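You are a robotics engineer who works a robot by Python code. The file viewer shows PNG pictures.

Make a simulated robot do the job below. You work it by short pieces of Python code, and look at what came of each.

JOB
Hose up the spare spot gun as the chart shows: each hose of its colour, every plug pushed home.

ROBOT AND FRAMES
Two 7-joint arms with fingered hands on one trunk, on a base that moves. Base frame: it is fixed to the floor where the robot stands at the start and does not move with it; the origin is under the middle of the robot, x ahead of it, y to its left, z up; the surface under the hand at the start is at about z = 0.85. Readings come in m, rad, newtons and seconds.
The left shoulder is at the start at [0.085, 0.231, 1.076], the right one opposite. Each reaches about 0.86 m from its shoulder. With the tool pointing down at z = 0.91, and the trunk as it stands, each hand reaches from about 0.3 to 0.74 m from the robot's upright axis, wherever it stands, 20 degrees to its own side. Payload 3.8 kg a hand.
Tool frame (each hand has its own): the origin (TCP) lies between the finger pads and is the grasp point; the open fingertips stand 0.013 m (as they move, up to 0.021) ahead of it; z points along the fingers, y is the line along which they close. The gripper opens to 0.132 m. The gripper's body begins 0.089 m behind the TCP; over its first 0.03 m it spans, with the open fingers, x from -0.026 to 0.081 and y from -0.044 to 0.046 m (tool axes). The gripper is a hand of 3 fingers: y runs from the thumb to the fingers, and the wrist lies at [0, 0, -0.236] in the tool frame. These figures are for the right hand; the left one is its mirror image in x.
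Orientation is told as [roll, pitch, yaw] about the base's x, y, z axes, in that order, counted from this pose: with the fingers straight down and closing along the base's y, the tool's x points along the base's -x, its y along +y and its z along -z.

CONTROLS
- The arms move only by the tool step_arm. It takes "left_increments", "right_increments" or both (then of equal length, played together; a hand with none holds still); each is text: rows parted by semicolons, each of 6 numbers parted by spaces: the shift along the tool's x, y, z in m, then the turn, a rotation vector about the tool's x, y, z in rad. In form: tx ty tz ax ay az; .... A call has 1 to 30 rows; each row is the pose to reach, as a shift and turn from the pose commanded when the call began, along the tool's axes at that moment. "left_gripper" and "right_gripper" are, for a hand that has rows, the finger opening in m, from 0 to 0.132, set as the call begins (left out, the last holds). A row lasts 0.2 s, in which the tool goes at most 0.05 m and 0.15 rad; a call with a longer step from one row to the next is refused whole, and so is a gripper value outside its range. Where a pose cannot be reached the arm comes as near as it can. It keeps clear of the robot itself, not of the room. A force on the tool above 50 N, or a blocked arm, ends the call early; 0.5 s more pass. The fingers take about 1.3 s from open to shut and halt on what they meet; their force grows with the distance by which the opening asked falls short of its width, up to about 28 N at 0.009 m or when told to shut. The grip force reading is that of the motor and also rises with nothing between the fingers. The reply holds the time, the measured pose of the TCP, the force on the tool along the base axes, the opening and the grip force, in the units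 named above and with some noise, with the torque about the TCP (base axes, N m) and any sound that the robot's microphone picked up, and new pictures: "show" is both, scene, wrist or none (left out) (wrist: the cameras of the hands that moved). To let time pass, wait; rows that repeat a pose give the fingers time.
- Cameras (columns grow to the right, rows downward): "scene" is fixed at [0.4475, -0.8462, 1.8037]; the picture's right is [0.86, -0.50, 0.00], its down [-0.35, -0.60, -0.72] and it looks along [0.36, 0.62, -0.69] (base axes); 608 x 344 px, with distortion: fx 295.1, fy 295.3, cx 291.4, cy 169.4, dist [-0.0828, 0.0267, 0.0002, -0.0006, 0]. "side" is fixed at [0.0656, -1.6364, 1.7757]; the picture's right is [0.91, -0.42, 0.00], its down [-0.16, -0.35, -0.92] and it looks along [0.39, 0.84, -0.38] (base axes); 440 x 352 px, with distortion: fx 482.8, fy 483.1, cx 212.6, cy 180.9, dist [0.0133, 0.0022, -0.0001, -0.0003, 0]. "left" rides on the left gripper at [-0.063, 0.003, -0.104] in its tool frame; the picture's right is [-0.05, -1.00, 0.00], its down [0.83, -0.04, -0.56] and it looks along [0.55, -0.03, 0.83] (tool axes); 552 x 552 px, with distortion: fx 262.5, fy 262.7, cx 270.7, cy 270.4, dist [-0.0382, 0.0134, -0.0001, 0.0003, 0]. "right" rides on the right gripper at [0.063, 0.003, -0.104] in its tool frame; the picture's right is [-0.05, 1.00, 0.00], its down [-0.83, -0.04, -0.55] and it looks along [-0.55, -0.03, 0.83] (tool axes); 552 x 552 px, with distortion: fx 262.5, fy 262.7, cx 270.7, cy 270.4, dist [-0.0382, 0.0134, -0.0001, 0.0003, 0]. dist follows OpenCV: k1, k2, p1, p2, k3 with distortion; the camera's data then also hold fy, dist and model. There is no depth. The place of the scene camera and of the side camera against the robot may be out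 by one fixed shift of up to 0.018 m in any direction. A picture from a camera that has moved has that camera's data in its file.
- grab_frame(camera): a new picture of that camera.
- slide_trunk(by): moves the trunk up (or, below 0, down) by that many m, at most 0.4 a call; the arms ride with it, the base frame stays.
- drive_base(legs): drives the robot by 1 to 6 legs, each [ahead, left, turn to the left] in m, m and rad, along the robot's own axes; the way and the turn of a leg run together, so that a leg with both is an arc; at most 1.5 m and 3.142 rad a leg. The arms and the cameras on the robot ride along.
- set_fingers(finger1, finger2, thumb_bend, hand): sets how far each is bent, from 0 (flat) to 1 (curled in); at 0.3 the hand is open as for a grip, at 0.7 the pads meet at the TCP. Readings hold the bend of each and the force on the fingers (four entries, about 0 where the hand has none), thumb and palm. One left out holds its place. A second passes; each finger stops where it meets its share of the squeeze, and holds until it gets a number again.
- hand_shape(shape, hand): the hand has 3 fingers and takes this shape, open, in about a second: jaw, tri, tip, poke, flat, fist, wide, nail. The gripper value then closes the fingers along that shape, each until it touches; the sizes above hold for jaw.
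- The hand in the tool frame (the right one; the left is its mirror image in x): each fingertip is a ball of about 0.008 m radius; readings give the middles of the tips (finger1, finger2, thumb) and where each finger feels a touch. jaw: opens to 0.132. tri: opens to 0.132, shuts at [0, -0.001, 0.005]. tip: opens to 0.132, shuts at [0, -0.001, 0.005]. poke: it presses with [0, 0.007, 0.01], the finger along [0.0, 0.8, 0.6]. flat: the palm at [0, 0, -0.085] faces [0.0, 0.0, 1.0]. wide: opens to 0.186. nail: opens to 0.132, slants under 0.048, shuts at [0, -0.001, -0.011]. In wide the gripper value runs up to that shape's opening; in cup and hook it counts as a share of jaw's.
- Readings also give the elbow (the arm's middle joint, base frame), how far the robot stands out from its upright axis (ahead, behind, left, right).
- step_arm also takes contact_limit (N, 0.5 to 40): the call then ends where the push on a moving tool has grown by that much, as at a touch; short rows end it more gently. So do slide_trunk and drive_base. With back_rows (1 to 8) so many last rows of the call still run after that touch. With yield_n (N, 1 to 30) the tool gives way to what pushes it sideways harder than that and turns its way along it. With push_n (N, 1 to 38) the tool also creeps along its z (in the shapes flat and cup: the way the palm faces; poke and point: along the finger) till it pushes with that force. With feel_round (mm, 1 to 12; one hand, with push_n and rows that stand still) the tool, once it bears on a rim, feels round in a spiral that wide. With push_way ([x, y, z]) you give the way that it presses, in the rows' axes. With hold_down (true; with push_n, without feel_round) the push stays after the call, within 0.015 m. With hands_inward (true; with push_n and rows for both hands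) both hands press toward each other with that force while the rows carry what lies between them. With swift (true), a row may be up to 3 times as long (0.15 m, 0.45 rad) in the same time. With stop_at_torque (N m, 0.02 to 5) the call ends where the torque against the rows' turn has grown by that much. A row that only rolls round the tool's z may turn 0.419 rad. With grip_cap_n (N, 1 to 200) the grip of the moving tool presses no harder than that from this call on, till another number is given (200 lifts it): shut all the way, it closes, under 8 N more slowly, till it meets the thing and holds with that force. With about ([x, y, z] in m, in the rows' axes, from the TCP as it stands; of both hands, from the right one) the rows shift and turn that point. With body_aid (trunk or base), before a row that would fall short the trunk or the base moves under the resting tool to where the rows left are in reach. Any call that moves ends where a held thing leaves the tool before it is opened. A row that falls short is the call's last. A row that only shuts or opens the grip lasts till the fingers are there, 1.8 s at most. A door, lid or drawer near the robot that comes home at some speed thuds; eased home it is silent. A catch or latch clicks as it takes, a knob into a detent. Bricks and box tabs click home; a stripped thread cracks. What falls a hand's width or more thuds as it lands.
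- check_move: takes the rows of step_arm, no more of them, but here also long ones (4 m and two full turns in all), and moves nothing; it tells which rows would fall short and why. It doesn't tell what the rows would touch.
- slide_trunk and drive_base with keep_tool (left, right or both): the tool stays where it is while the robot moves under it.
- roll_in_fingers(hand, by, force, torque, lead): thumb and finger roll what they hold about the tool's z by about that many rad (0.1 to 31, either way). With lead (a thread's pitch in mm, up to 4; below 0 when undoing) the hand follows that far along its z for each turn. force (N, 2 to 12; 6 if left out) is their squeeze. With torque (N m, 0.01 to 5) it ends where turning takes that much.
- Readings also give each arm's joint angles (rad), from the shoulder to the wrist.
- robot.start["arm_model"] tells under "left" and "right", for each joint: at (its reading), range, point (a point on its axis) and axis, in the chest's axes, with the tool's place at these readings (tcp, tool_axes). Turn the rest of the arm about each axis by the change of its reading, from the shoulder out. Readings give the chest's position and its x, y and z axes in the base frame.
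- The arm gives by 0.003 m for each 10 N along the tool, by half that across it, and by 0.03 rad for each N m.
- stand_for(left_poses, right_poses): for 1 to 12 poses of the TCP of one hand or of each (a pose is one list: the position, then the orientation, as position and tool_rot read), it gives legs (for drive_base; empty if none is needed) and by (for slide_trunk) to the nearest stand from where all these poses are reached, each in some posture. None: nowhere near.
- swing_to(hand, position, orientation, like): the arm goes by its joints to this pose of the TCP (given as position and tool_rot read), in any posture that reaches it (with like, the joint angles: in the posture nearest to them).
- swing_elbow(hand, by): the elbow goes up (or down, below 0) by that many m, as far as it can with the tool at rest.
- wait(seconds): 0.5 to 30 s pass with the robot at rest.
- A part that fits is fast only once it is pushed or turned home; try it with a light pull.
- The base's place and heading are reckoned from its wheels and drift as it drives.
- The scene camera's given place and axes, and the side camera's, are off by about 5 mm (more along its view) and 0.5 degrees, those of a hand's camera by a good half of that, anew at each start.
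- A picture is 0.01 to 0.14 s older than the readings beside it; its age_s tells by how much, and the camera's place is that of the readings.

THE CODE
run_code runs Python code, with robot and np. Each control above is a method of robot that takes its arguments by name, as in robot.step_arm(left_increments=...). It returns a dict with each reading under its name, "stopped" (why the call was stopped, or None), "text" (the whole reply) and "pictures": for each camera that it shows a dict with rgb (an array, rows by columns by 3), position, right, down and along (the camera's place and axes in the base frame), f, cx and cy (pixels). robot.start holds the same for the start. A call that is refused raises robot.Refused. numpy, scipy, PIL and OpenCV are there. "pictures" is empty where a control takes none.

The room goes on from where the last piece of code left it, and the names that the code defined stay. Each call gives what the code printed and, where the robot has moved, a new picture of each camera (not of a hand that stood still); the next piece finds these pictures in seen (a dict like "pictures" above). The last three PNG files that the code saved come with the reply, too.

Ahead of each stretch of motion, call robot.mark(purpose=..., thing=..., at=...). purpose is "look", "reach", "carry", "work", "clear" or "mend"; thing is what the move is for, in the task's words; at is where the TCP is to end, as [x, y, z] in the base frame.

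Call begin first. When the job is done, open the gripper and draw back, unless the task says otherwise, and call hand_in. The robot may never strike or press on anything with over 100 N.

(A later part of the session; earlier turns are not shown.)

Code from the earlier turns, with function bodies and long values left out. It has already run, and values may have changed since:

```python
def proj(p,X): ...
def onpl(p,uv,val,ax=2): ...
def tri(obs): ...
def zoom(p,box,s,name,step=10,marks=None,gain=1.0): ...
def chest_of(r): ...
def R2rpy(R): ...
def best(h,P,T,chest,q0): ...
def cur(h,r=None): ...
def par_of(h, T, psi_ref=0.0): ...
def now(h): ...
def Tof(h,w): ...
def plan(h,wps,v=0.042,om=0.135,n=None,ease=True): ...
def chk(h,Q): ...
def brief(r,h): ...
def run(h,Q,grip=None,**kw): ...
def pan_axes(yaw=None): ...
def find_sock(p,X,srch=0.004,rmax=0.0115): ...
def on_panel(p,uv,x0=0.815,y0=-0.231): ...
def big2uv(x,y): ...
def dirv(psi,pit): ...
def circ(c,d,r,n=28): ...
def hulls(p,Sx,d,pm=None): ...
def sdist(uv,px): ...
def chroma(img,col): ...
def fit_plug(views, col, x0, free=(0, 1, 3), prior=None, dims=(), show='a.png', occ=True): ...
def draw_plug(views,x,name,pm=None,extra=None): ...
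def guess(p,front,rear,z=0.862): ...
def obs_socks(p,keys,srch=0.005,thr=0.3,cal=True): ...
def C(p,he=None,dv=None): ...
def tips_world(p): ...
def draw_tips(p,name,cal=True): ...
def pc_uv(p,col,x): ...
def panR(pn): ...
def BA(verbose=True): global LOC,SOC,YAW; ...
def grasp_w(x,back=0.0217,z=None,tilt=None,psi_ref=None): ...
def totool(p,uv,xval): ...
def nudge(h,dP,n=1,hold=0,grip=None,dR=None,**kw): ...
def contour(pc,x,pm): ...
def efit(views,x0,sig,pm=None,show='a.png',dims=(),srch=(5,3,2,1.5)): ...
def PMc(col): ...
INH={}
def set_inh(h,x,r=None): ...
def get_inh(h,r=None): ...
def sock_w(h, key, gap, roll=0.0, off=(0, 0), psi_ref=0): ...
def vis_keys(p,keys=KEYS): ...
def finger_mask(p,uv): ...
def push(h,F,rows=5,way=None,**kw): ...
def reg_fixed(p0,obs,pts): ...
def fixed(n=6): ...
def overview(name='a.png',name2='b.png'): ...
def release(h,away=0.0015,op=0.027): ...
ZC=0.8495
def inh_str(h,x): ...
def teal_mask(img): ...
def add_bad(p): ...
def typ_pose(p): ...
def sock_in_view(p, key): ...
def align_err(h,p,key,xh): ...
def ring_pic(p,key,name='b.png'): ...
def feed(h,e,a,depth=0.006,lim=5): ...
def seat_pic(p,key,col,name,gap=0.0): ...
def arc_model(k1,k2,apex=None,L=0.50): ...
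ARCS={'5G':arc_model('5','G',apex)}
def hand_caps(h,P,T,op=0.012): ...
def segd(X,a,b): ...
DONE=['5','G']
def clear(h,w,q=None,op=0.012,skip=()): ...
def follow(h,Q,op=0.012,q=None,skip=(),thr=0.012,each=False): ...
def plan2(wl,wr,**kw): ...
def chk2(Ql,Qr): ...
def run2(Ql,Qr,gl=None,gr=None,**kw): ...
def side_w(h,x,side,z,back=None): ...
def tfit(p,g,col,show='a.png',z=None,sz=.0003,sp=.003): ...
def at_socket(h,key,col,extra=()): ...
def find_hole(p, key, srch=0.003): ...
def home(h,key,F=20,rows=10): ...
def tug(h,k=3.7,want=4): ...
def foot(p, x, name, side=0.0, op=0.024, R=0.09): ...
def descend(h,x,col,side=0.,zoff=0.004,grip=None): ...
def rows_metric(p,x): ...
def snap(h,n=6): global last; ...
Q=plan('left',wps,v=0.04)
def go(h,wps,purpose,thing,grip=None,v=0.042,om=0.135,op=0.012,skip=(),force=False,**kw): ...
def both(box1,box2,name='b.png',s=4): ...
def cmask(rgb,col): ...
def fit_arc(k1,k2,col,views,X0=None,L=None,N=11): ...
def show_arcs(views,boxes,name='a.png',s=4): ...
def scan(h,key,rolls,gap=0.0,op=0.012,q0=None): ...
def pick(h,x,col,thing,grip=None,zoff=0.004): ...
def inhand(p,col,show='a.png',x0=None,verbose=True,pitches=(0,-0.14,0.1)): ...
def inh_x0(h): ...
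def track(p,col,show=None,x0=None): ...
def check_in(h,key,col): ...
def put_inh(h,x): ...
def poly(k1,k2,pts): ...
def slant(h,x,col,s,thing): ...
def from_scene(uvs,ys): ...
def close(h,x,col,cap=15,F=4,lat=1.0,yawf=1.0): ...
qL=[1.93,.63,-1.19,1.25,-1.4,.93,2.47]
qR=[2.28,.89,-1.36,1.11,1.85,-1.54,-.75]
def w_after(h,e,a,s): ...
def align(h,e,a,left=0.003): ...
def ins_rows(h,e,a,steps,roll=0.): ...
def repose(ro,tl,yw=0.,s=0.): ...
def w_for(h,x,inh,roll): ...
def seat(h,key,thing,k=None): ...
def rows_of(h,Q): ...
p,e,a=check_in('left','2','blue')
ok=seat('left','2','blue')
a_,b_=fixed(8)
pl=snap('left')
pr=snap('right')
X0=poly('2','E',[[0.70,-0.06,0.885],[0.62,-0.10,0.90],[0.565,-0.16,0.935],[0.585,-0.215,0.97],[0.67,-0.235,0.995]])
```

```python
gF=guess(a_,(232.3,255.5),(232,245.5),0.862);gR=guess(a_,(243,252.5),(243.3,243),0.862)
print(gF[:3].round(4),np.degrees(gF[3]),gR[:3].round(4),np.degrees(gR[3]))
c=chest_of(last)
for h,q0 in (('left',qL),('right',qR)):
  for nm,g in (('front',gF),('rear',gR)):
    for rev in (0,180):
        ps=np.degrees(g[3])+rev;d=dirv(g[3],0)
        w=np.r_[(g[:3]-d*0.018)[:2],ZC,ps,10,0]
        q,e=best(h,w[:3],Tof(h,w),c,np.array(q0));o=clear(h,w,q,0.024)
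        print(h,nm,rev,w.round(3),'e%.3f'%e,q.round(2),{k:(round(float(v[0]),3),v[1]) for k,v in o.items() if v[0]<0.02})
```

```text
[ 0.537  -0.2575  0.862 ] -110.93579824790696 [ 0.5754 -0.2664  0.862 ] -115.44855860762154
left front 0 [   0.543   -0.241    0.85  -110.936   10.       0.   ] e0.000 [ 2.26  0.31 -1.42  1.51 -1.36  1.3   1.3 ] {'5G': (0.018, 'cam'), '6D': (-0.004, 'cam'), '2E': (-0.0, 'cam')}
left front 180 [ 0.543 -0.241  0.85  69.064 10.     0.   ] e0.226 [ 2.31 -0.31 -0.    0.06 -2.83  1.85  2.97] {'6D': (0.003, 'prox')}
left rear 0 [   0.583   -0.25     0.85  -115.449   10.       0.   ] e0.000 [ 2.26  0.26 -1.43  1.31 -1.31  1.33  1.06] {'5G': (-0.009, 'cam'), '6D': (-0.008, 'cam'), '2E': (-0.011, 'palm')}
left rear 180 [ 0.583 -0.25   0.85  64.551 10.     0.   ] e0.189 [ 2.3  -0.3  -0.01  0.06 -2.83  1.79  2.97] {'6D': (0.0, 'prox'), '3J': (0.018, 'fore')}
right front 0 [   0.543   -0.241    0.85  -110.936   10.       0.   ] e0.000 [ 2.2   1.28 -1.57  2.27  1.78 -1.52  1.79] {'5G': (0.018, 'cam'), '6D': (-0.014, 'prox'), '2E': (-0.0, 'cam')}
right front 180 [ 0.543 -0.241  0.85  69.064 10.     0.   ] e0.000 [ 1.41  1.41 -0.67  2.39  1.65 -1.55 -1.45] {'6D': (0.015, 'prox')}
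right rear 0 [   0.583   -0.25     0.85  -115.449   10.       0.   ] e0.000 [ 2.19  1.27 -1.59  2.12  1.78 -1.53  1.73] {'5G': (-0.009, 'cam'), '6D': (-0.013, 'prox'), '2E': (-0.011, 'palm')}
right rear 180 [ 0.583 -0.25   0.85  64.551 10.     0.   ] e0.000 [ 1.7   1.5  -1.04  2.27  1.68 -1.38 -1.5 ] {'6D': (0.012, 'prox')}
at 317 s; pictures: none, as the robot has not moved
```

```python
keepINH=dict(INH)
put_inh('right',[0.017,-0.0008,0.0115,-2,3]);put_inh('left',[0.0185,0.003,0.01,6,0])
scan('right','A',[0,10,20],0.0,q0=qR)
scan('left','C',[-25,-33,-40,-47],0.0,q0=qL)
scan('left','B',[-20,-10,0],0.0,q0=qL)
for ro in (0,8,15):
    w=sock_w('right','A',0,ro);pose=list(map(float,w[:3]))+list(map(float,R2rpy(Tof('right',w))))
    print(ro,robot.stand_for(right_poses=[pose])['text'])
print(last['trunk travel'],chest_of(last))
```

```text
A 0 [ 0.824  0.067  1.001 -1.359  6.998  0.   ] e0.044 [ 2.48  0.01 -1.48  0.06  1.8  -1.7  -0.96] {'panel': (-0.002, 'wrist')}
A 10 [ 0.824  0.069  1.001 -1.328  7.35  10.   ] e0.024 [ 2.46  0.06 -1.45  0.06  1.9  -1.61 -0.97] {'panel': (-0.002, 'wrist')}
A 20 [ 0.824  0.071  1.002 -1.23   7.725 20.   ] e0.002 [ 2.42  0.16 -1.41  0.19  1.98 -1.5  -0.94] {'panel': (-0.002, 'wrist')}
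C -25 [  0.813  -0.098   1.003  -9.979  12.809 -25.   ] e0.000 [ 2.29  0.66 -1.31  0.97 -1.2   1.33  2.28] {'5G': (-0.003, 'prox'), 'pG': (-0.003, 'palm'), 'pD': (0.02, 'mid'), 'panel': (0.002, 'tip')}
C -33 [  0.813  -0.099   1.004 -10.516  13.914 -33.   ] e0.000 [ 2.22  0.73 -1.26  1.05 -1.15  1.23  2.28] {'5G': (0.004, 'prox'), 'pG': (0.006, 'prox'), 'panel': (0.002, 'tip')}
C -40 [  0.813  -0.1     1.005 -11.198  15.06  -40.   ] e0.000 [ 2.16  0.78 -1.22  1.11 -1.09  1.15  2.26] {'5G': (0.009, 'prox'), 'pG': (0.013, 'prox'), 'panel': (0.002, 'tip')}
C -47 [  0.813  -0.101   1.006 -12.172  16.472 -47.   ] e0.000 [ 2.1   0.82 -1.19  1.16 -1.02  1.05  2.21] {'5G': (0.013, 'prox'), 'pG': (0.018, 'prox'), 'panel': (0.002, 'tip')}
B -20 [  0.818  -0.008   1.003  -9.742  12.192 -20.   ] e0.000 [ 2.28  0.83 -1.35  1.06 -1.19  1.4   2.2 ] {'panel': (0.002, 'tip')}
B -10 [  0.818  -0.006   1.002  -9.449  11.062 -10.   ] e0.000 [ 2.37  0.75 -1.46  0.99 -1.24  1.49  2.2 ] {'panel': (0.002, 'tip')}
B 0 [ 0.818 -0.004  1.002 -9.356 10.     0.   ] e0.000 [ 2.44  0.65 -1.58  0.91 -1.26  1.56  2.18] {'panel': (0.002, 'tip')}
0 legs: [[0.15, 0.075, 0.0], [0.0, 0.0, 0.262]]
by: 0.1
8 legs: [[0.15, 0.075, 0.0]]
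by: 0.1
15 legs: [[0.15, 0.075, 0.0]]
by: 0.1
Traceback (most recent call last):
  File "code175", line 9, in <module>
    print(last['trunk travel'],chest_of(last))
          ~~~~^^^^^^^^^^^^^^^^
KeyError: 'trunk travel'
at 317 s; pictures: scene, side
```

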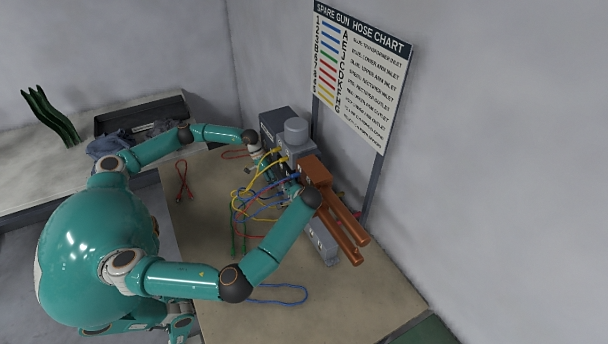

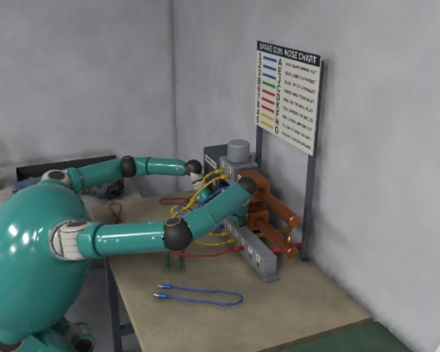

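```python
def back_off(h,up=0.033,back=0.012):
    w=now(h);P,T=cur(h);w[:3]=P-T[:,2]*up-pan_axes()[0]*back;return w
wl=[back_off('left'),[0.74,0.02,0.97,-18,12,-18],[0.60,0.03,1.02,-50,10,-5],[0.495,-0.10,1.01,-90,10,0],[0.50,-0.21,0.945,-108,10,0],[0.522,-0.236,0.905,-111,10,0]]
wr=[back_off('right'),[0.74,-0.32,1.04,0,10,38],[0.65,-0.42,1.02,-20,10,15],[0.58,-0.46,0.98,-35,10,0]]
Ql,Qr=plan2(wl,wr);t=chk2(Ql,Qr);print(len(Ql),t[:200])
ql=follow('left',Ql,op=0.024,thr=0.02,skip=('2',),each=True);qr=follow('right',Qr,op=0.024,thr=0.02,skip=('E',),each=False)
```

```text
19 every row is in reach
left fingertips at the last pose, as now bent (base frame): [[0.503, -0.215, 0.913], [0.495, -0.237, 0.917], [0.538, -0.241, 0.916]]
right fingertips at the last pose, as now ben
0 [  0.805  -0.036   0.898 -10.223  14.045 -27.979] {'2E': (np.float64(0.017), 'tip'), 'panel': (np.float64(0.014), 'tip')}
1 [  0.785  -0.015   0.926 -11.049  13.763 -26.665] {}
2 [  0.763   0.008   0.952 -14.227  12.806 -22.121] {}
3 [  0.733   0.021   0.974 -19.226  11.838 -17.072] {}
4 [  0.699   0.025   0.991 -25.529  11.181 -13.373] {}
5 [  0.669   0.027   1.004 -32.261  10.661 -10.366] {}
6 [  0.64    0.029   1.014 -39.241  10.269  -7.846] {}
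7 [  0.612   0.03    1.019 -46.412  10.035  -5.798] {}
8 [  0.587   0.028   1.02  -53.742  10.     -4.279] {}
9 [  0.562   0.014   1.019 -61.117  10.     -2.969] {}
10 [  0.538  -0.008   1.018 -68.52   10.     -1.824] {}
11 [  0.516  -0.037   1.016 -75.951  10.     -0.884] {}
12 [  0.501  -0.07    1.013 -83.412  10.     -0.227] {}
13 [  0.495  -0.104   1.009 -90.897  10.      0.   ] {}
14 [  0.496  -0.141   0.995 -97.786  10.      0.   ] {}
15 [   0.497   -0.176    0.973 -103.252   10.       0.   ] {}
16 [   0.5     -0.207    0.948 -107.657   10.       0.   ] {}
17 [   0.514   -0.23     0.918 -110.383   10.       0.   ] {}
18 [   0.522   -0.236    0.905 -111.      10.       0.   ] {}
closest: {'2E': (0.017, 'tip', 0), 'panel': (0.014, 'tip', 0)} q [ 2.22  0.31 -1.2   1.56 -1.42  1.51  1.39] ik err 0.0000
closest: {'3J': (0.004, 'prox', 1), '2E': (0.011, 'tip', 0), 'pJ': (0.001, 'prox', 1), 'panel': (0.005, 'wrist', 0)} q [ 2.19  1.96 -1.32  2.08  1.81 -1.7  -0.33] ik err 0.0001
at 317 s; pictures: scene, side
```

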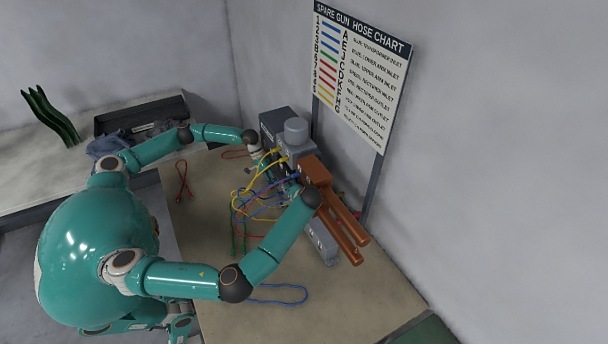

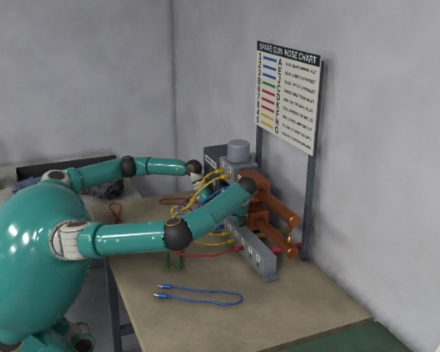

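```python
b0=back_off('right',0.022,0.014);b0[5]=47
wr=[b0,[0.765,-0.295,1.022,1,11,48],[0.715,-0.365,1.025,-6,10,34],[0.645,-0.43,1.01,-22,10,13],[0.58,-0.46,0.98,-35,10,0]]
Ql,Qr=plan2(wl,wr);t=chk2(Ql,Qr);print(len(Ql),t[:30])
qr=follow('right',Qr,op=0.024,thr=0.02,skip=('E',),each=False)
worst=min(min(v[0] for k,v in clear('right',w,None,0.024,('E',)).items() if k in('pJ','3J')) for w in Qr);print(worst)
if t.startswith('every') and worst>0.005:
    robot.mark(purpose='reach',thing='green hose plug',at=[0.543,-0.241,ZC])
    r=run2(Ql,Qr)
    p=snap('left');zoom(p,(120,150,440,420),3,'a.png',step=20,gain=1.3,marks=proj(C(p),[gF[:3],gR[:3]]))
```

```text
19 every row is in reach
left fin
closest: {'3J': (0.012, 'prox', 1), '2E': (0.01, 'tip', 0), 'pJ': (0.01, 'prox', 1), 'panel': (0.007, 'wrist', 0)} q [ 2.14  1.96 -1.28  2.08  1.81 -1.69 -0.33] ik err 0.0001
0.010210013128575529
left t 321.1 pos [ 0.519  -0.2346  0.9022] ang [-111.1    9.6   -0.5] F [1.1, -0.4, -0.5] w 0.0247 gf 0.0 ff [0.1, 0.0, 0.0, 0.0, 0.0, 0.0] q [ 2.2   0.3  -1.19  1.57 -1.43  1.52  1.39]  
   > left joints allow a turn about the tool's z of: [4.363, -1.571]
   > right joints allow a turn about the tool's z of: [3.316, -2.618]
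right t 321.1 pos [ 0.578  -0.4593  0.9814] ang [-35.2  10.1  -0.3] F [-0.6, -0.1, -0.3] w 0.0247 gf 0.0 ff [0.1, 0.0, 0.0, 0.0, 0.0, 0.0] q [ 2.09  1.96 -1.23  2.08  1.81 -1.69 -0.33]  
   > left joints allow a turn about the tool's z of: [4.363, -1.571]
   > right joints allow a turn about the tool's z of: [3.316, -2.618]
at 321 s; pictures: scene, right, left, side, a.png
```

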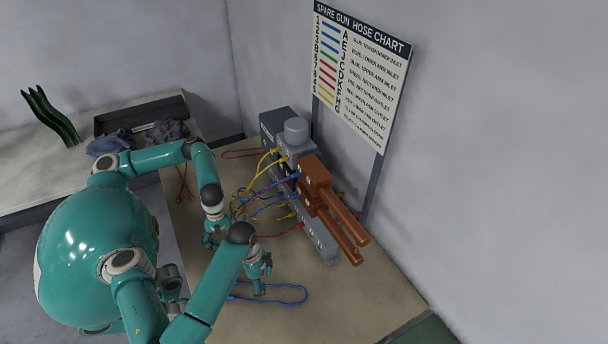

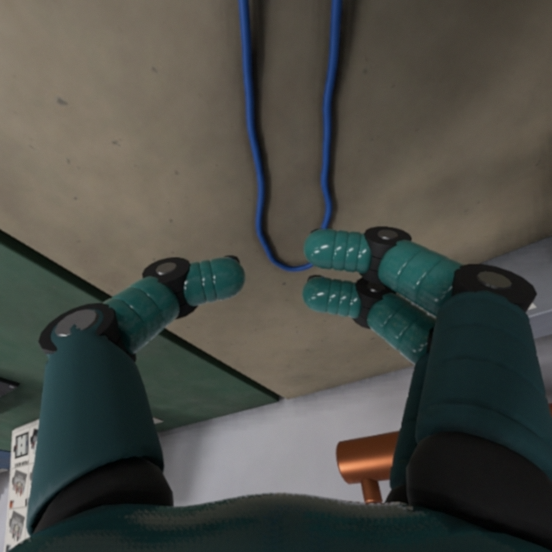

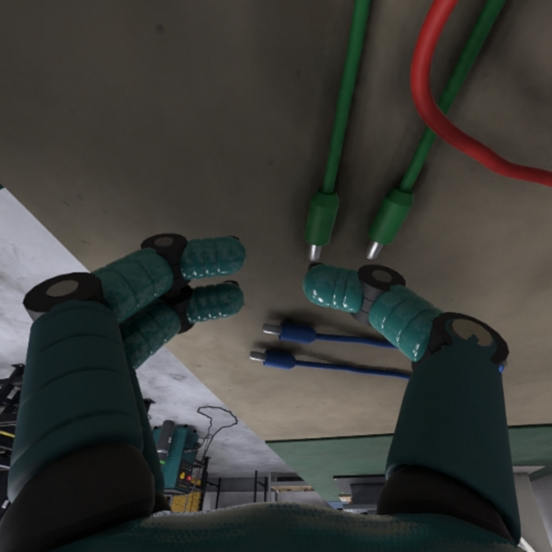

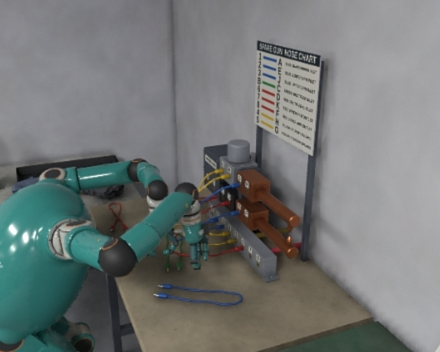

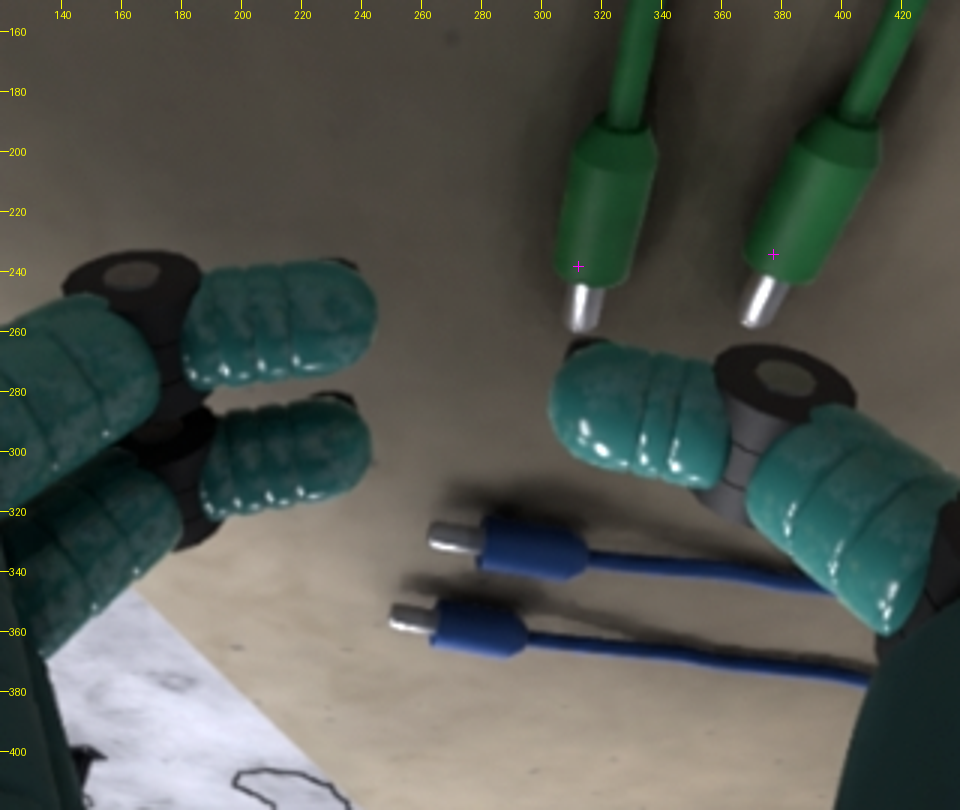

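```python
xF=tfit(p,guess(C(p),(317,243),(326,192),0.862),'green',show='a.png',sz=0.0007,sp=0.05);print(xF[:3].round(4),np.degrees(xF[3:]).round(1),efit.rms,efit.n)
xR=tfit(p,guess(C(p),(378,240),(402,190),0.862),'green',show='b.png',sz=0.0007,sp=0.05);print(xR[:3].round(4),np.degrees(xR[3:]).round(1),efit.rms,efit.n)
d=dirv(xF[3],0);print('twin ahead/side',(xR[:3]-xF[:3])@d,(xR[:3]-xF[:3])@np.array([-d[1],d[0],0]))
BACK=0.018
foot(p,xF,'c.png',side=-0.016,op=0.022)
```

```text
[ 0.5397 -0.2589  0.8603] [-111.4    0.5] 0.2905340823332274 [62]
[ 0.5771 -0.2705  0.8593] [-117.5    3.1] 0.2555024982516503 [65]
twin ahead/side -0.002896830862721966 0.039027589255097035
at 321 s; pictures: a.png, b.png, c.png
```

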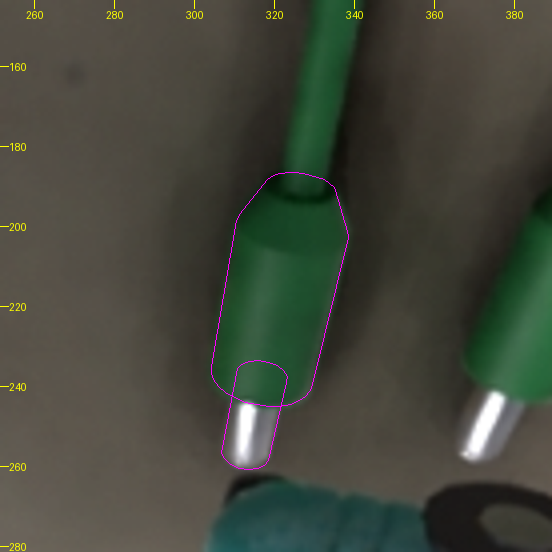

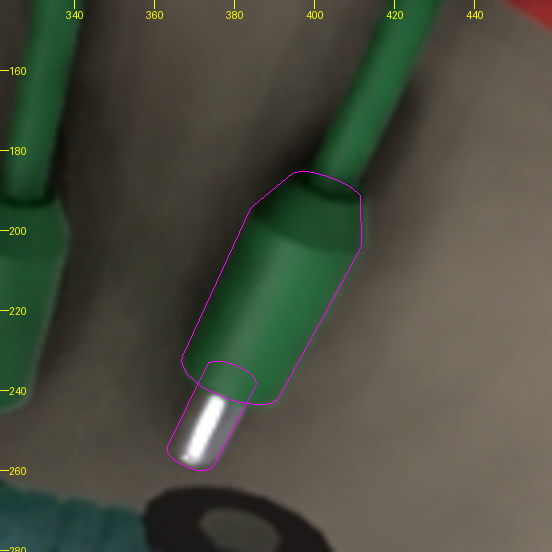

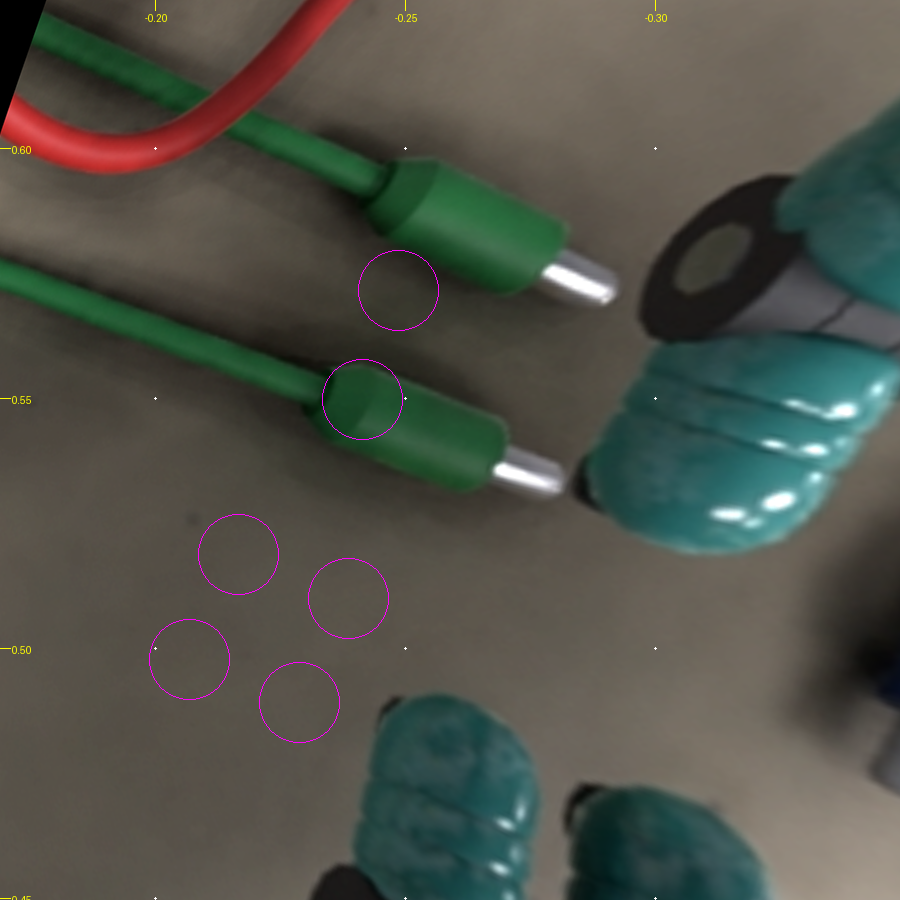

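```python
s=-0.017;h='left'
wps=[side_w(h,xF,-0.002,ZC+0.021),side_w(h,xF,-0.003,ZC+0.012),side_w(h,xF,s-0.0015,ZC+0.0085),side_w(h,xF,s,ZC+0.004)]
follow(h,plan(h,wps,v=0.008),op=0.022,each=True,thr=0.008)
x,p=slant('left',xF,'green',s,'green hose plug')
```

```text
0 [   0.522   -0.236    0.901 -111.138    9.678   -0.389] {}
1 [   0.529   -0.237    0.897 -111.213    9.763   -0.286] {}
2 [   0.534   -0.239    0.893 -111.284    9.844   -0.189] {}
3 [   0.539   -0.24     0.887 -111.346    9.915   -0.103] {}
4 [   0.543   -0.241    0.88  -111.394    9.969   -0.037] {'6D': (np.float64(0.007), 'mid')}
5 [   0.544   -0.241    0.873 -111.419    9.998   -0.003] {'6D': (np.float64(0.004), 'mid')}
6 [   0.544   -0.241    0.866 -111.421   10.       0.   ] {'6D': (np.float64(0.003), 'prox'), '2E': (np.float64(0.007), 'cam')}
7 [   0.541   -0.24     0.86  -111.421   10.       0.   ] {'6D': (np.float64(0.001), 'prox'), '2E': (np.float64(0.007), 'cam')}
8 [   0.534   -0.237    0.86  -111.421   10.       0.   ] {'6D': (np.float64(0.002), 'prox')}
9 [   0.529   -0.236    0.856 -111.421   10.       0.   ] {'6D': (np.float64(0.002), 'prox')}
10 [   0.53    -0.236    0.854 -111.421   10.       0.   ] {'6D': (np.float64(0.002), 'prox')}
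closest: {'6D': (0.001, 'prox', 7), '2E': (0.007, 'cam', 7)} q [ 2.13  0.29 -1.25  1.56 -1.51  1.45  1.36] ik err 0.0000
left t 323.7 pos [ 0.5301 -0.2369  0.8532] ang [-111.5   10.3    0. ] F [0.7, 1.0, 0.2] w 0.0248 gf 0.0 ff [0.1, 0.0, 0.0, 0.1, 0.1, 0.1] q [ 2.13  0.29 -1.25  1.56 -1.51  1.45  1.36]  
   > left joints allow a turn about the tool's z of: [4.363, -1.571]
ahead 0.0157 side 0.0072 up 0.0057 yaw -4.6 pitch -0.0 0.3674604686088383 [56]
at 324 s; pictures: scene, left, side, a.png
```

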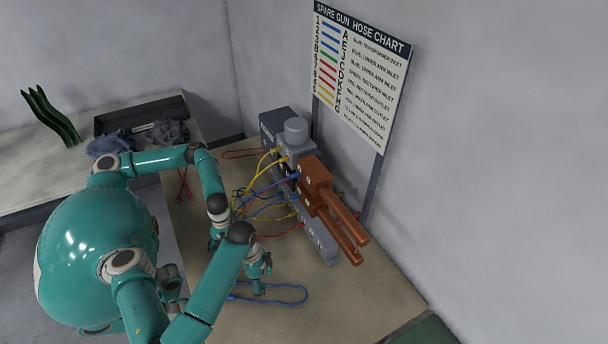

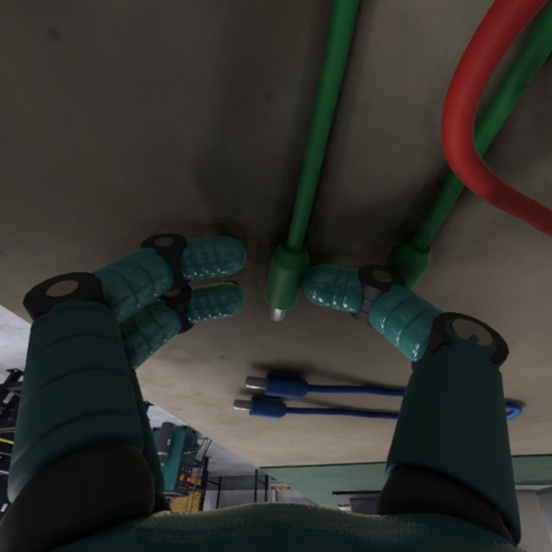

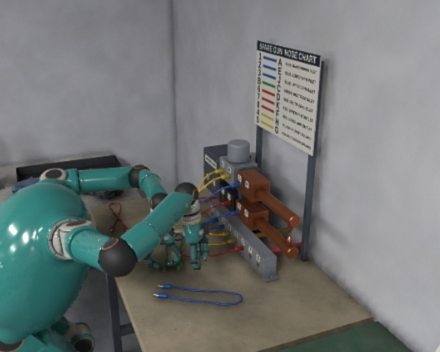

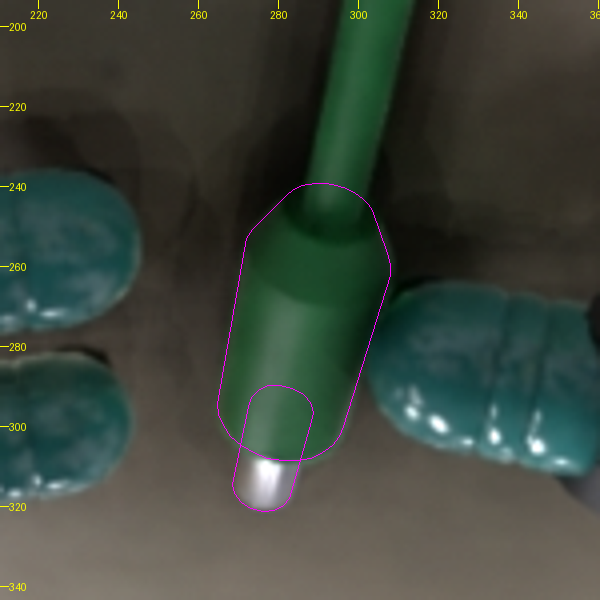

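```python
x,p=close('left',x,'green',lat=0,yawf=0.7)
```

```text
left t 324.8 pos [ 0.5303 -0.2351  0.849 ] ang [-114.7   10.3    0.1] F [-0.5, -0.5, 4.4] w 0.024 gf 0.0 ff [3.5, 0.0, 0.0, 0.0, 0.5, 0.0] q [ 2.11  0.29 -1.26  1.56 -1.51  1.45  1.29]  
   > left joints allow a turn about the tool's z of: [4.189, -1.745]
[[-0.016, 0.0141, -0.0039], None, None]
left t 326.6 pos [ 0.5304 -0.2348  0.8488] ang [-114.7   10.3    0. ] F [-0.4, 1.2, 2.8] w 0.011 gf 15.0 ff [8.1, 5.5, 0.0, 0.0, 11.0, 0.0] q [ 2.11  0.29 -1.26  1.56 -1.51  1.45  1.29]  
   > left joints allow a turn about the tool's z of: [4.189, -1.745]
z 0.8486 [[-0.0118, 0.0068, -0.0083], [0.0112, 0.0065, -0.0094], [0.0002, -0.0087, -0.0114]] [[-0.0111, 0.0111, -0.0121], [0.0114, 0.0115, -0.0121], [-0.0007, -0.0148, -0.0125]]
in hand: ahead 0.0178 side 0.0018 up 0.0119 yaw -0.5 pitch 0.2 rms 0.36 [35]
rows [321.2 283.1 266.3]
at 327 s; pictures: scene, left, side, b.png
```

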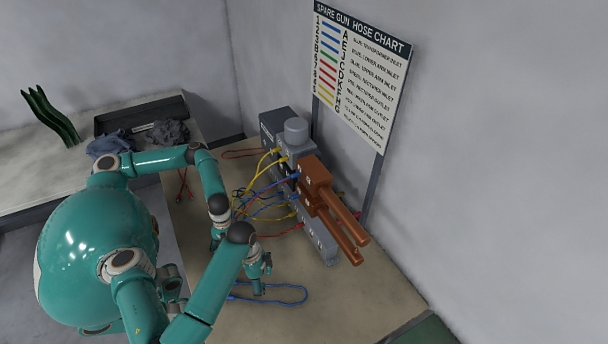

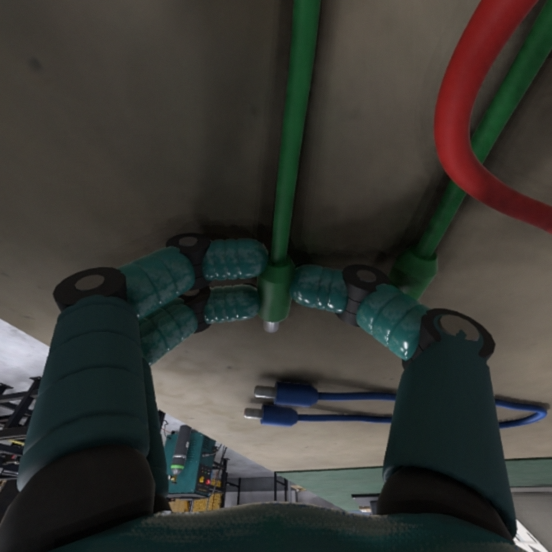

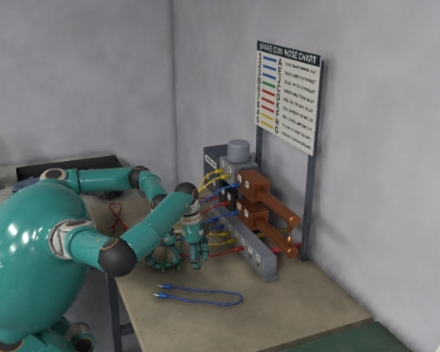

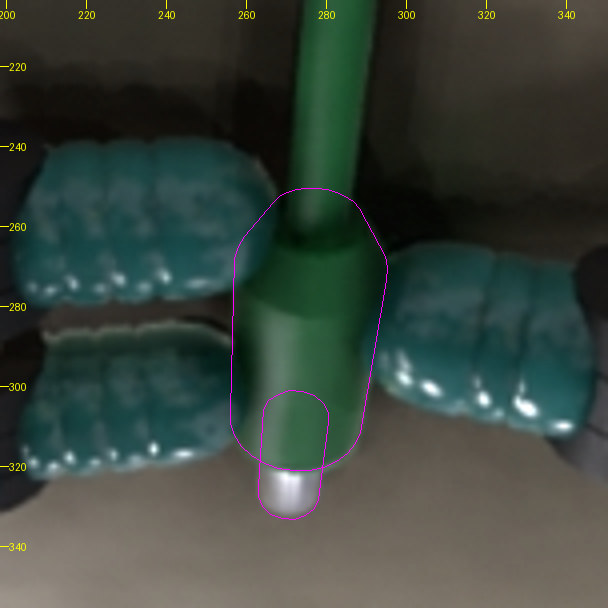

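```python
wl=[[0.524,-0.234,0.866,-115,10,0],[0.475,-0.225,0.935,-117,17,0],[0.445,-0.19,1.06,-115,36,0],[0.45,-0.14,1.21,-98,56,0],[0.49,-0.09,1.335,-66,70,0]]
r=go('left',wl,'carry','green hose out from under the arches',v=0.04)
if r:
    a_,b_=both((130,60,350,300),(80,90,280,330))
    p=snap('left');x=inhand(p,'green',show='a.png')
```

```text
closest: {'6D': (0.011, 'prox', 0)} q [ 2.46  1.07 -0.53  1.99 -1.37  1.26  2.3 ] ik err 0.0000
left t 330.3 pos [ 0.4891 -0.0891  1.332 ] ang [-65.8  70.2   0.2] F [-0.4, -0.4, 0.3] w 0.01 gf 10.8 ff [3.8, 3.8, 0.1, 0.1, 7.7, 0.0] q [ 2.47  1.08 -0.53  2.   -1.38  1.26  2.3 ]  
   > left joints allow a turn about the tool's z of: [5.236, -0.698]
in hand: ahead 0.0190 side 0.0020 up 0.0109 yaw -0.8 pitch 0.9 rms 0.17 [31]
at 331 s; pictures: scene, left, side, b.png, a.png
```

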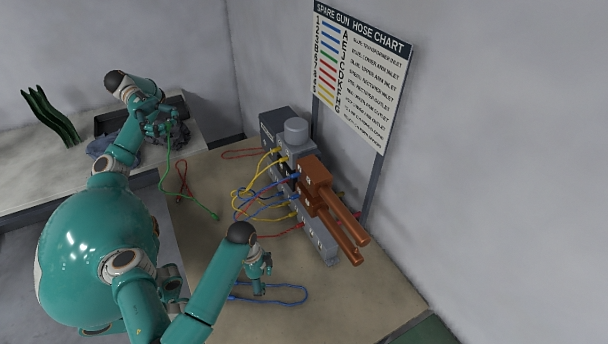

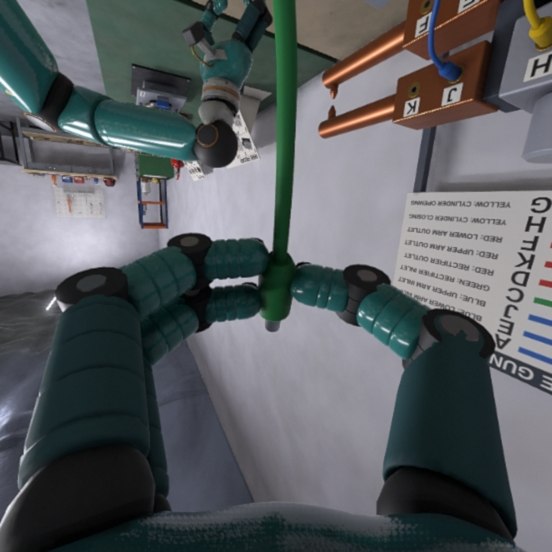

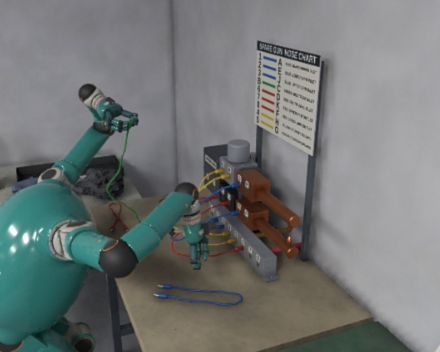

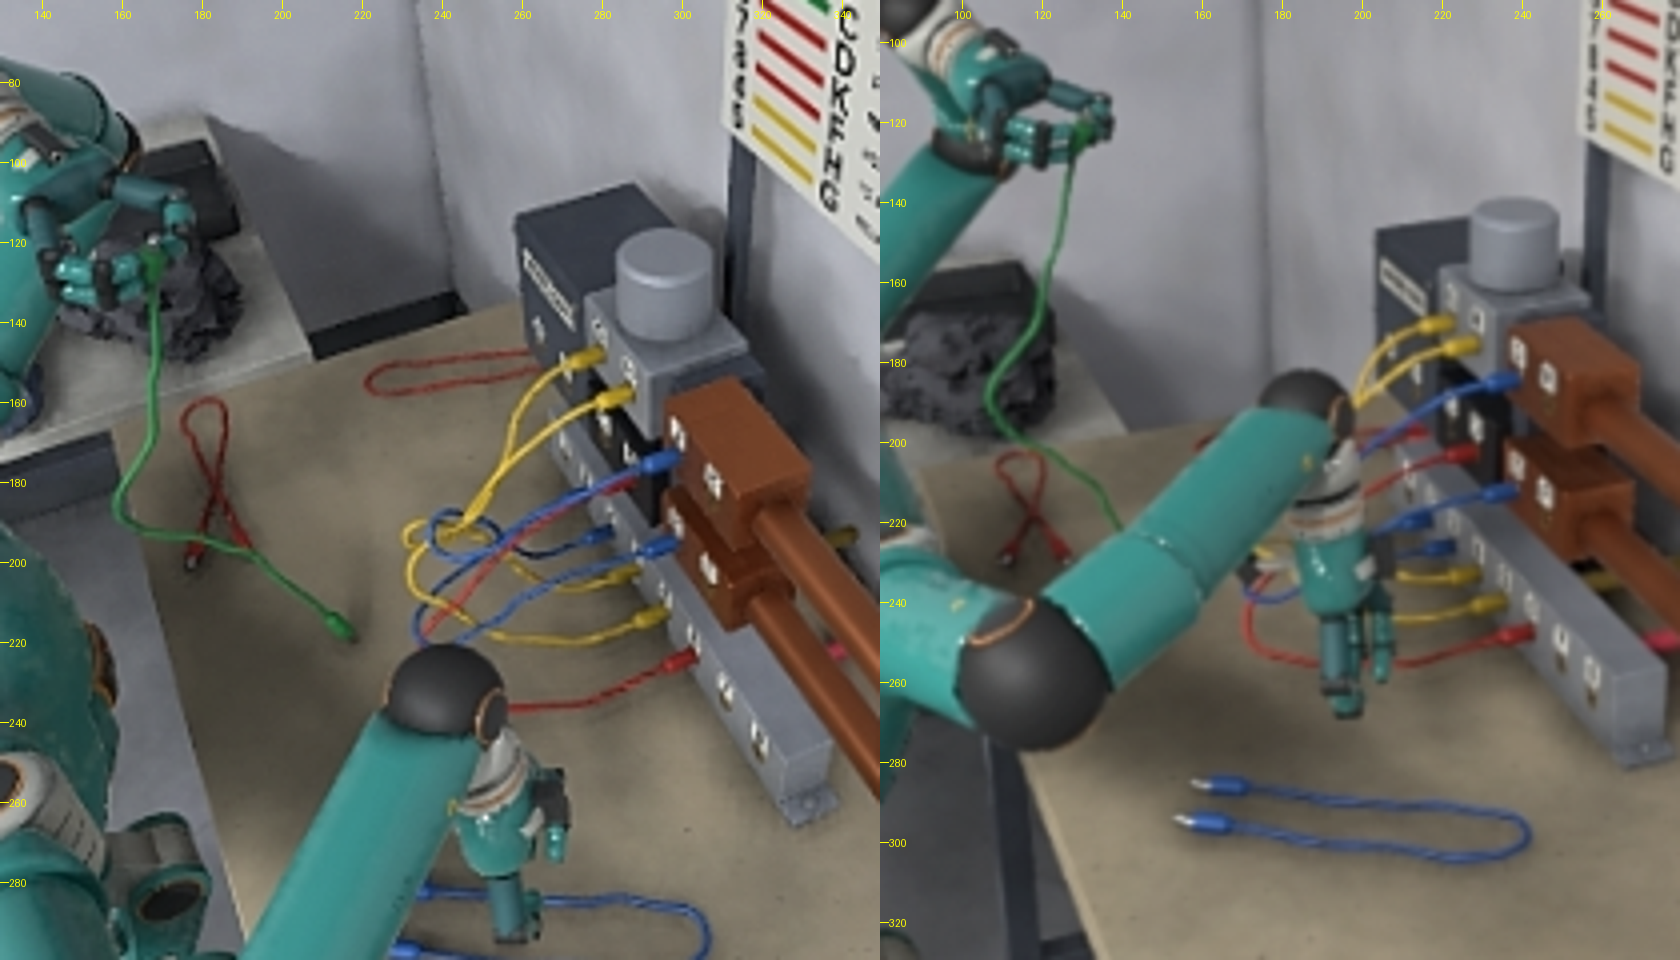

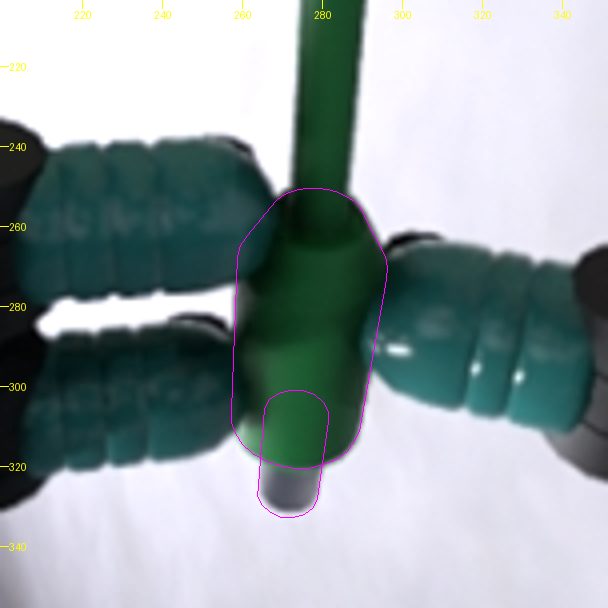

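```python
print(onpl(a_,(218,219),0.855),onpl(a_,(211,213),0.875))
print(tri([a_,b_],[(159,187),(106.5,190)]) if 'tri' in globals() else '')
wl=[[0.52,-0.01,1.37,-42,72,0],[0.575,0.10,1.365,-20,70,0],[0.61,0.115,1.29,-14,58,0],[0.66,0.08,1.17,-10,36,-10],[0.72,0.005,1.065,-7,18,-30]]
Q=plan('left',wl,v=0.032);print(len(Q),chk('left',Q)[:300]);follow('left',Q,thr=0.03)
```

```text
[ 0.5491 -0.0753  0.855 ] [ 0.5328 -0.0489  0.875 ]
Traceback (most recent call last):
  File "code182", line 2, in <module>
    print(tri([a_,b_],[(159,187),(106.5,190)]) if 'tri' in globals() else '')
          ~~~^^^^^^^^^^^^^^^^^^^^^^^^^^^^^^^^^
TypeError: tri() takes 1 positional argument but 2 were given
at 331 s; pictures: none, as the robot has not moved
```

```python
print(tri([(a_,(159,187)),(b_,(106.5,190))]))
wl=[[0.52,-0.01,1.37,-42,72,0],[0.575,0.10,1.365,-20,70,0],[0.61,0.115,1.29,-14,58,0],[0.66,0.08,1.17,-10,36,-10],[0.72,0.005,1.065,-7,18,-30]]
Q=plan('left',wl,v=0.032);print(len(Q),chk('left',Q)[:300]);follow('left',Q,thr=0.03)
```

```text
(array([ 0.3953, -0.0523,  1.1051]), [array([-0., -0.]), array([-0., -0.])])
20 every row is in reach
left fingertips at the last pose, as now bent (base frame): [[0.705, 0.002, 1.076], [0.728, 0.0, 1.082], [0.719, 0.023, 1.067]]
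closest: {} q [ 2.1   1.12 -0.92  1.66 -1.32  1.4   2.65] ik err 0.0000
at 331 s; pictures: scene, side
```

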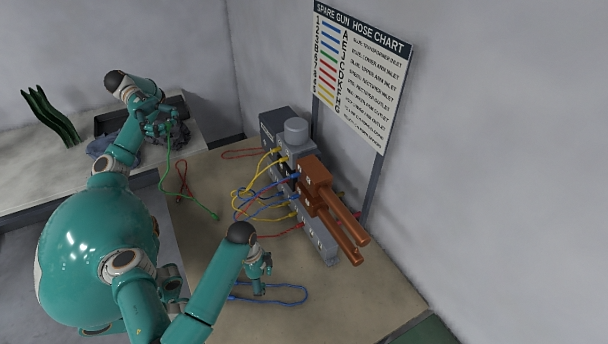

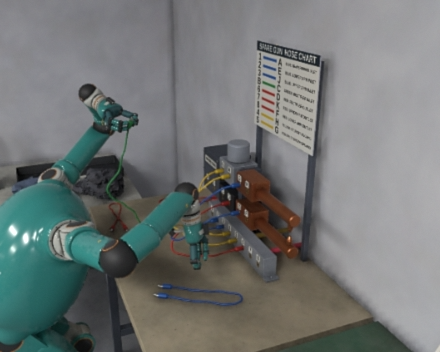

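```python
c=chest_of(last)
for pos in ([0.77,0.12],[0.72,0.16],[0.65,0.2]):
    out=[]
    for ps in (25,35,45,55):
        w=np.r_[pos,ZC,ps,10,0];q,e=best('left',w[:3],Tof('left',w),c,np.array(qL));out.append((ps,round(e,3),q.round(2).tolist()))
    print(pos,out)
print([ (j['range']) for j in robot.start['arm_model']['left']['joints']] if 'joints' in robot.start['arm_model']['left'] else robot.start['arm_model']['left'])
wl=[[0.525,-0.02,1.36,-64,71,0],[0.595,0.065,1.35,-62,69,0],[0.635,0.07,1.25,-48,52,-3],[0.675,0.05,1.14,-26,29,-14]]
r=go('left',wl,'carry','green hose to socket C',v=0.03)
if r:
    a_,b_=both((150,80,330,260),(110,110,280,290),s=5)
    p=snap('left');x=inhand(p,'green',show='a.png')
```

```text
[0.77, 0.12] [(25, np.float64(0.0), [2.59, 0.88, -2.3, 1.52, -1.07, 0.98, 2.85]), (35, np.float64(0.0), [2.68, 0.77, -2.49, 1.49, -0.87, 0.9, 2.92]), (45, np.float64(0.013), [2.68, 0.72, -2.54, 1.4, -0.75, 0.94, 2.97]), (55, np.float64(0.038), [2.62, 0.69, -2.54, 1.25, -0.64, 1.05, 2.97])]
[0.72, 0.16] [(25, np.float64(0.0), [2.69, 1.05, -2.37, 1.78, -1.19, 0.93, 2.94]), (35, np.float64(0.009), [2.77, 0.93, -2.54, 1.72, -0.98, 0.86, 2.97]), (45, np.float64(0.032), [2.73, 0.9, -2.54, 1.6, -0.85, 0.93, 2.97]), (55, np.float64(0.056), [2.69, 0.87, -2.54, 1.47, -0.74, 1.01, 2.97])]
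[0.65, 0.2] [(25, np.float64(0.01), [2.85, 1.22, -2.54, 2.03, -1.27, 0.9, 2.97]), (35, np.float64(0.045), [1.25, 1.09, -0.36, 1.97, -1.91, 1.98, 2.97]), (45, np.float64(0.079), [1.2, 1.06, -0.29, 1.9, -1.97, 1.98, 2.97]), (55, np.float64(0.112), [1.15, 1.01, -0.21, 1.83, -2.05, 1.98, 2.97])]
{'at': [2.96008, 0.87633, -1.4495, 1.33832, -0.721, 2.00992, -0.27978], 'range': [[-1.15192, 2.96706], [-0.40143, 2.56563], [-2.56563, 2.56563], [0.03491, 2.51327], [-2.86234, 2.86234], [-2.00713, 2.00713], [-3.00197, 3.00197]], 'point': [[0.02, 0.1739, 0.0], [0.0237, 0.2309, 0.0387], [0.0383, 0.2577, 0.1304], [0.0719, 0.2918, 0.353], [0.0777, 0.2236, 0.4254], [0.0806, 0.0476, 0.5254], [0.1071, 0.0476, 0.4772]], 'axis': [[0.0, -0.9553, -0.2955], [-0.9836, -0.0534, 0.1725], [-0.1514, -0.2769, -0.9489], [0.9882, -0.0631, -0.1393], [-0.0142, 0.8693, -0.4941], [0.8428, 0.2763, 0.4619], [-0.4809, 0.0014, 0.8768]], 'slides': [False, False, False, False, False, False, False], 'tcp': [0.1943, 0.0473, 0.3182], 'tool_axes': [[-0.8768, -0.0001, -0.4809], [0.0006, 1.0, -0.0013], [0.4809, -0.0014, -0.8768]]}
closest: {} q [ 2.2   1.18 -0.78  1.74 -1.33  1.66  2.38] ik err 0.0000
left t 334.2 pos [0.6765 0.0501 1.1383] ang [-26.2  29.1 -14. ] F [0.0, 0.2, -0.6] w 0.01 gf 10.9 ff [4.0, 3.7, 0.1, 0.0, 7.8, 0.0] q [ 2.19  1.17 -0.77  1.74 -1.34  1.66  2.38]  
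   > left joints allow a turn about the tool's z of: [5.411, -0.698]
in hand: ahead 0.0167 side 0.0025 up 0.0118 yaw 0.1 pitch 0.5 rms 0.17 [27]
at 335 s; pictures: scene, left, side, b.png, a.png
```

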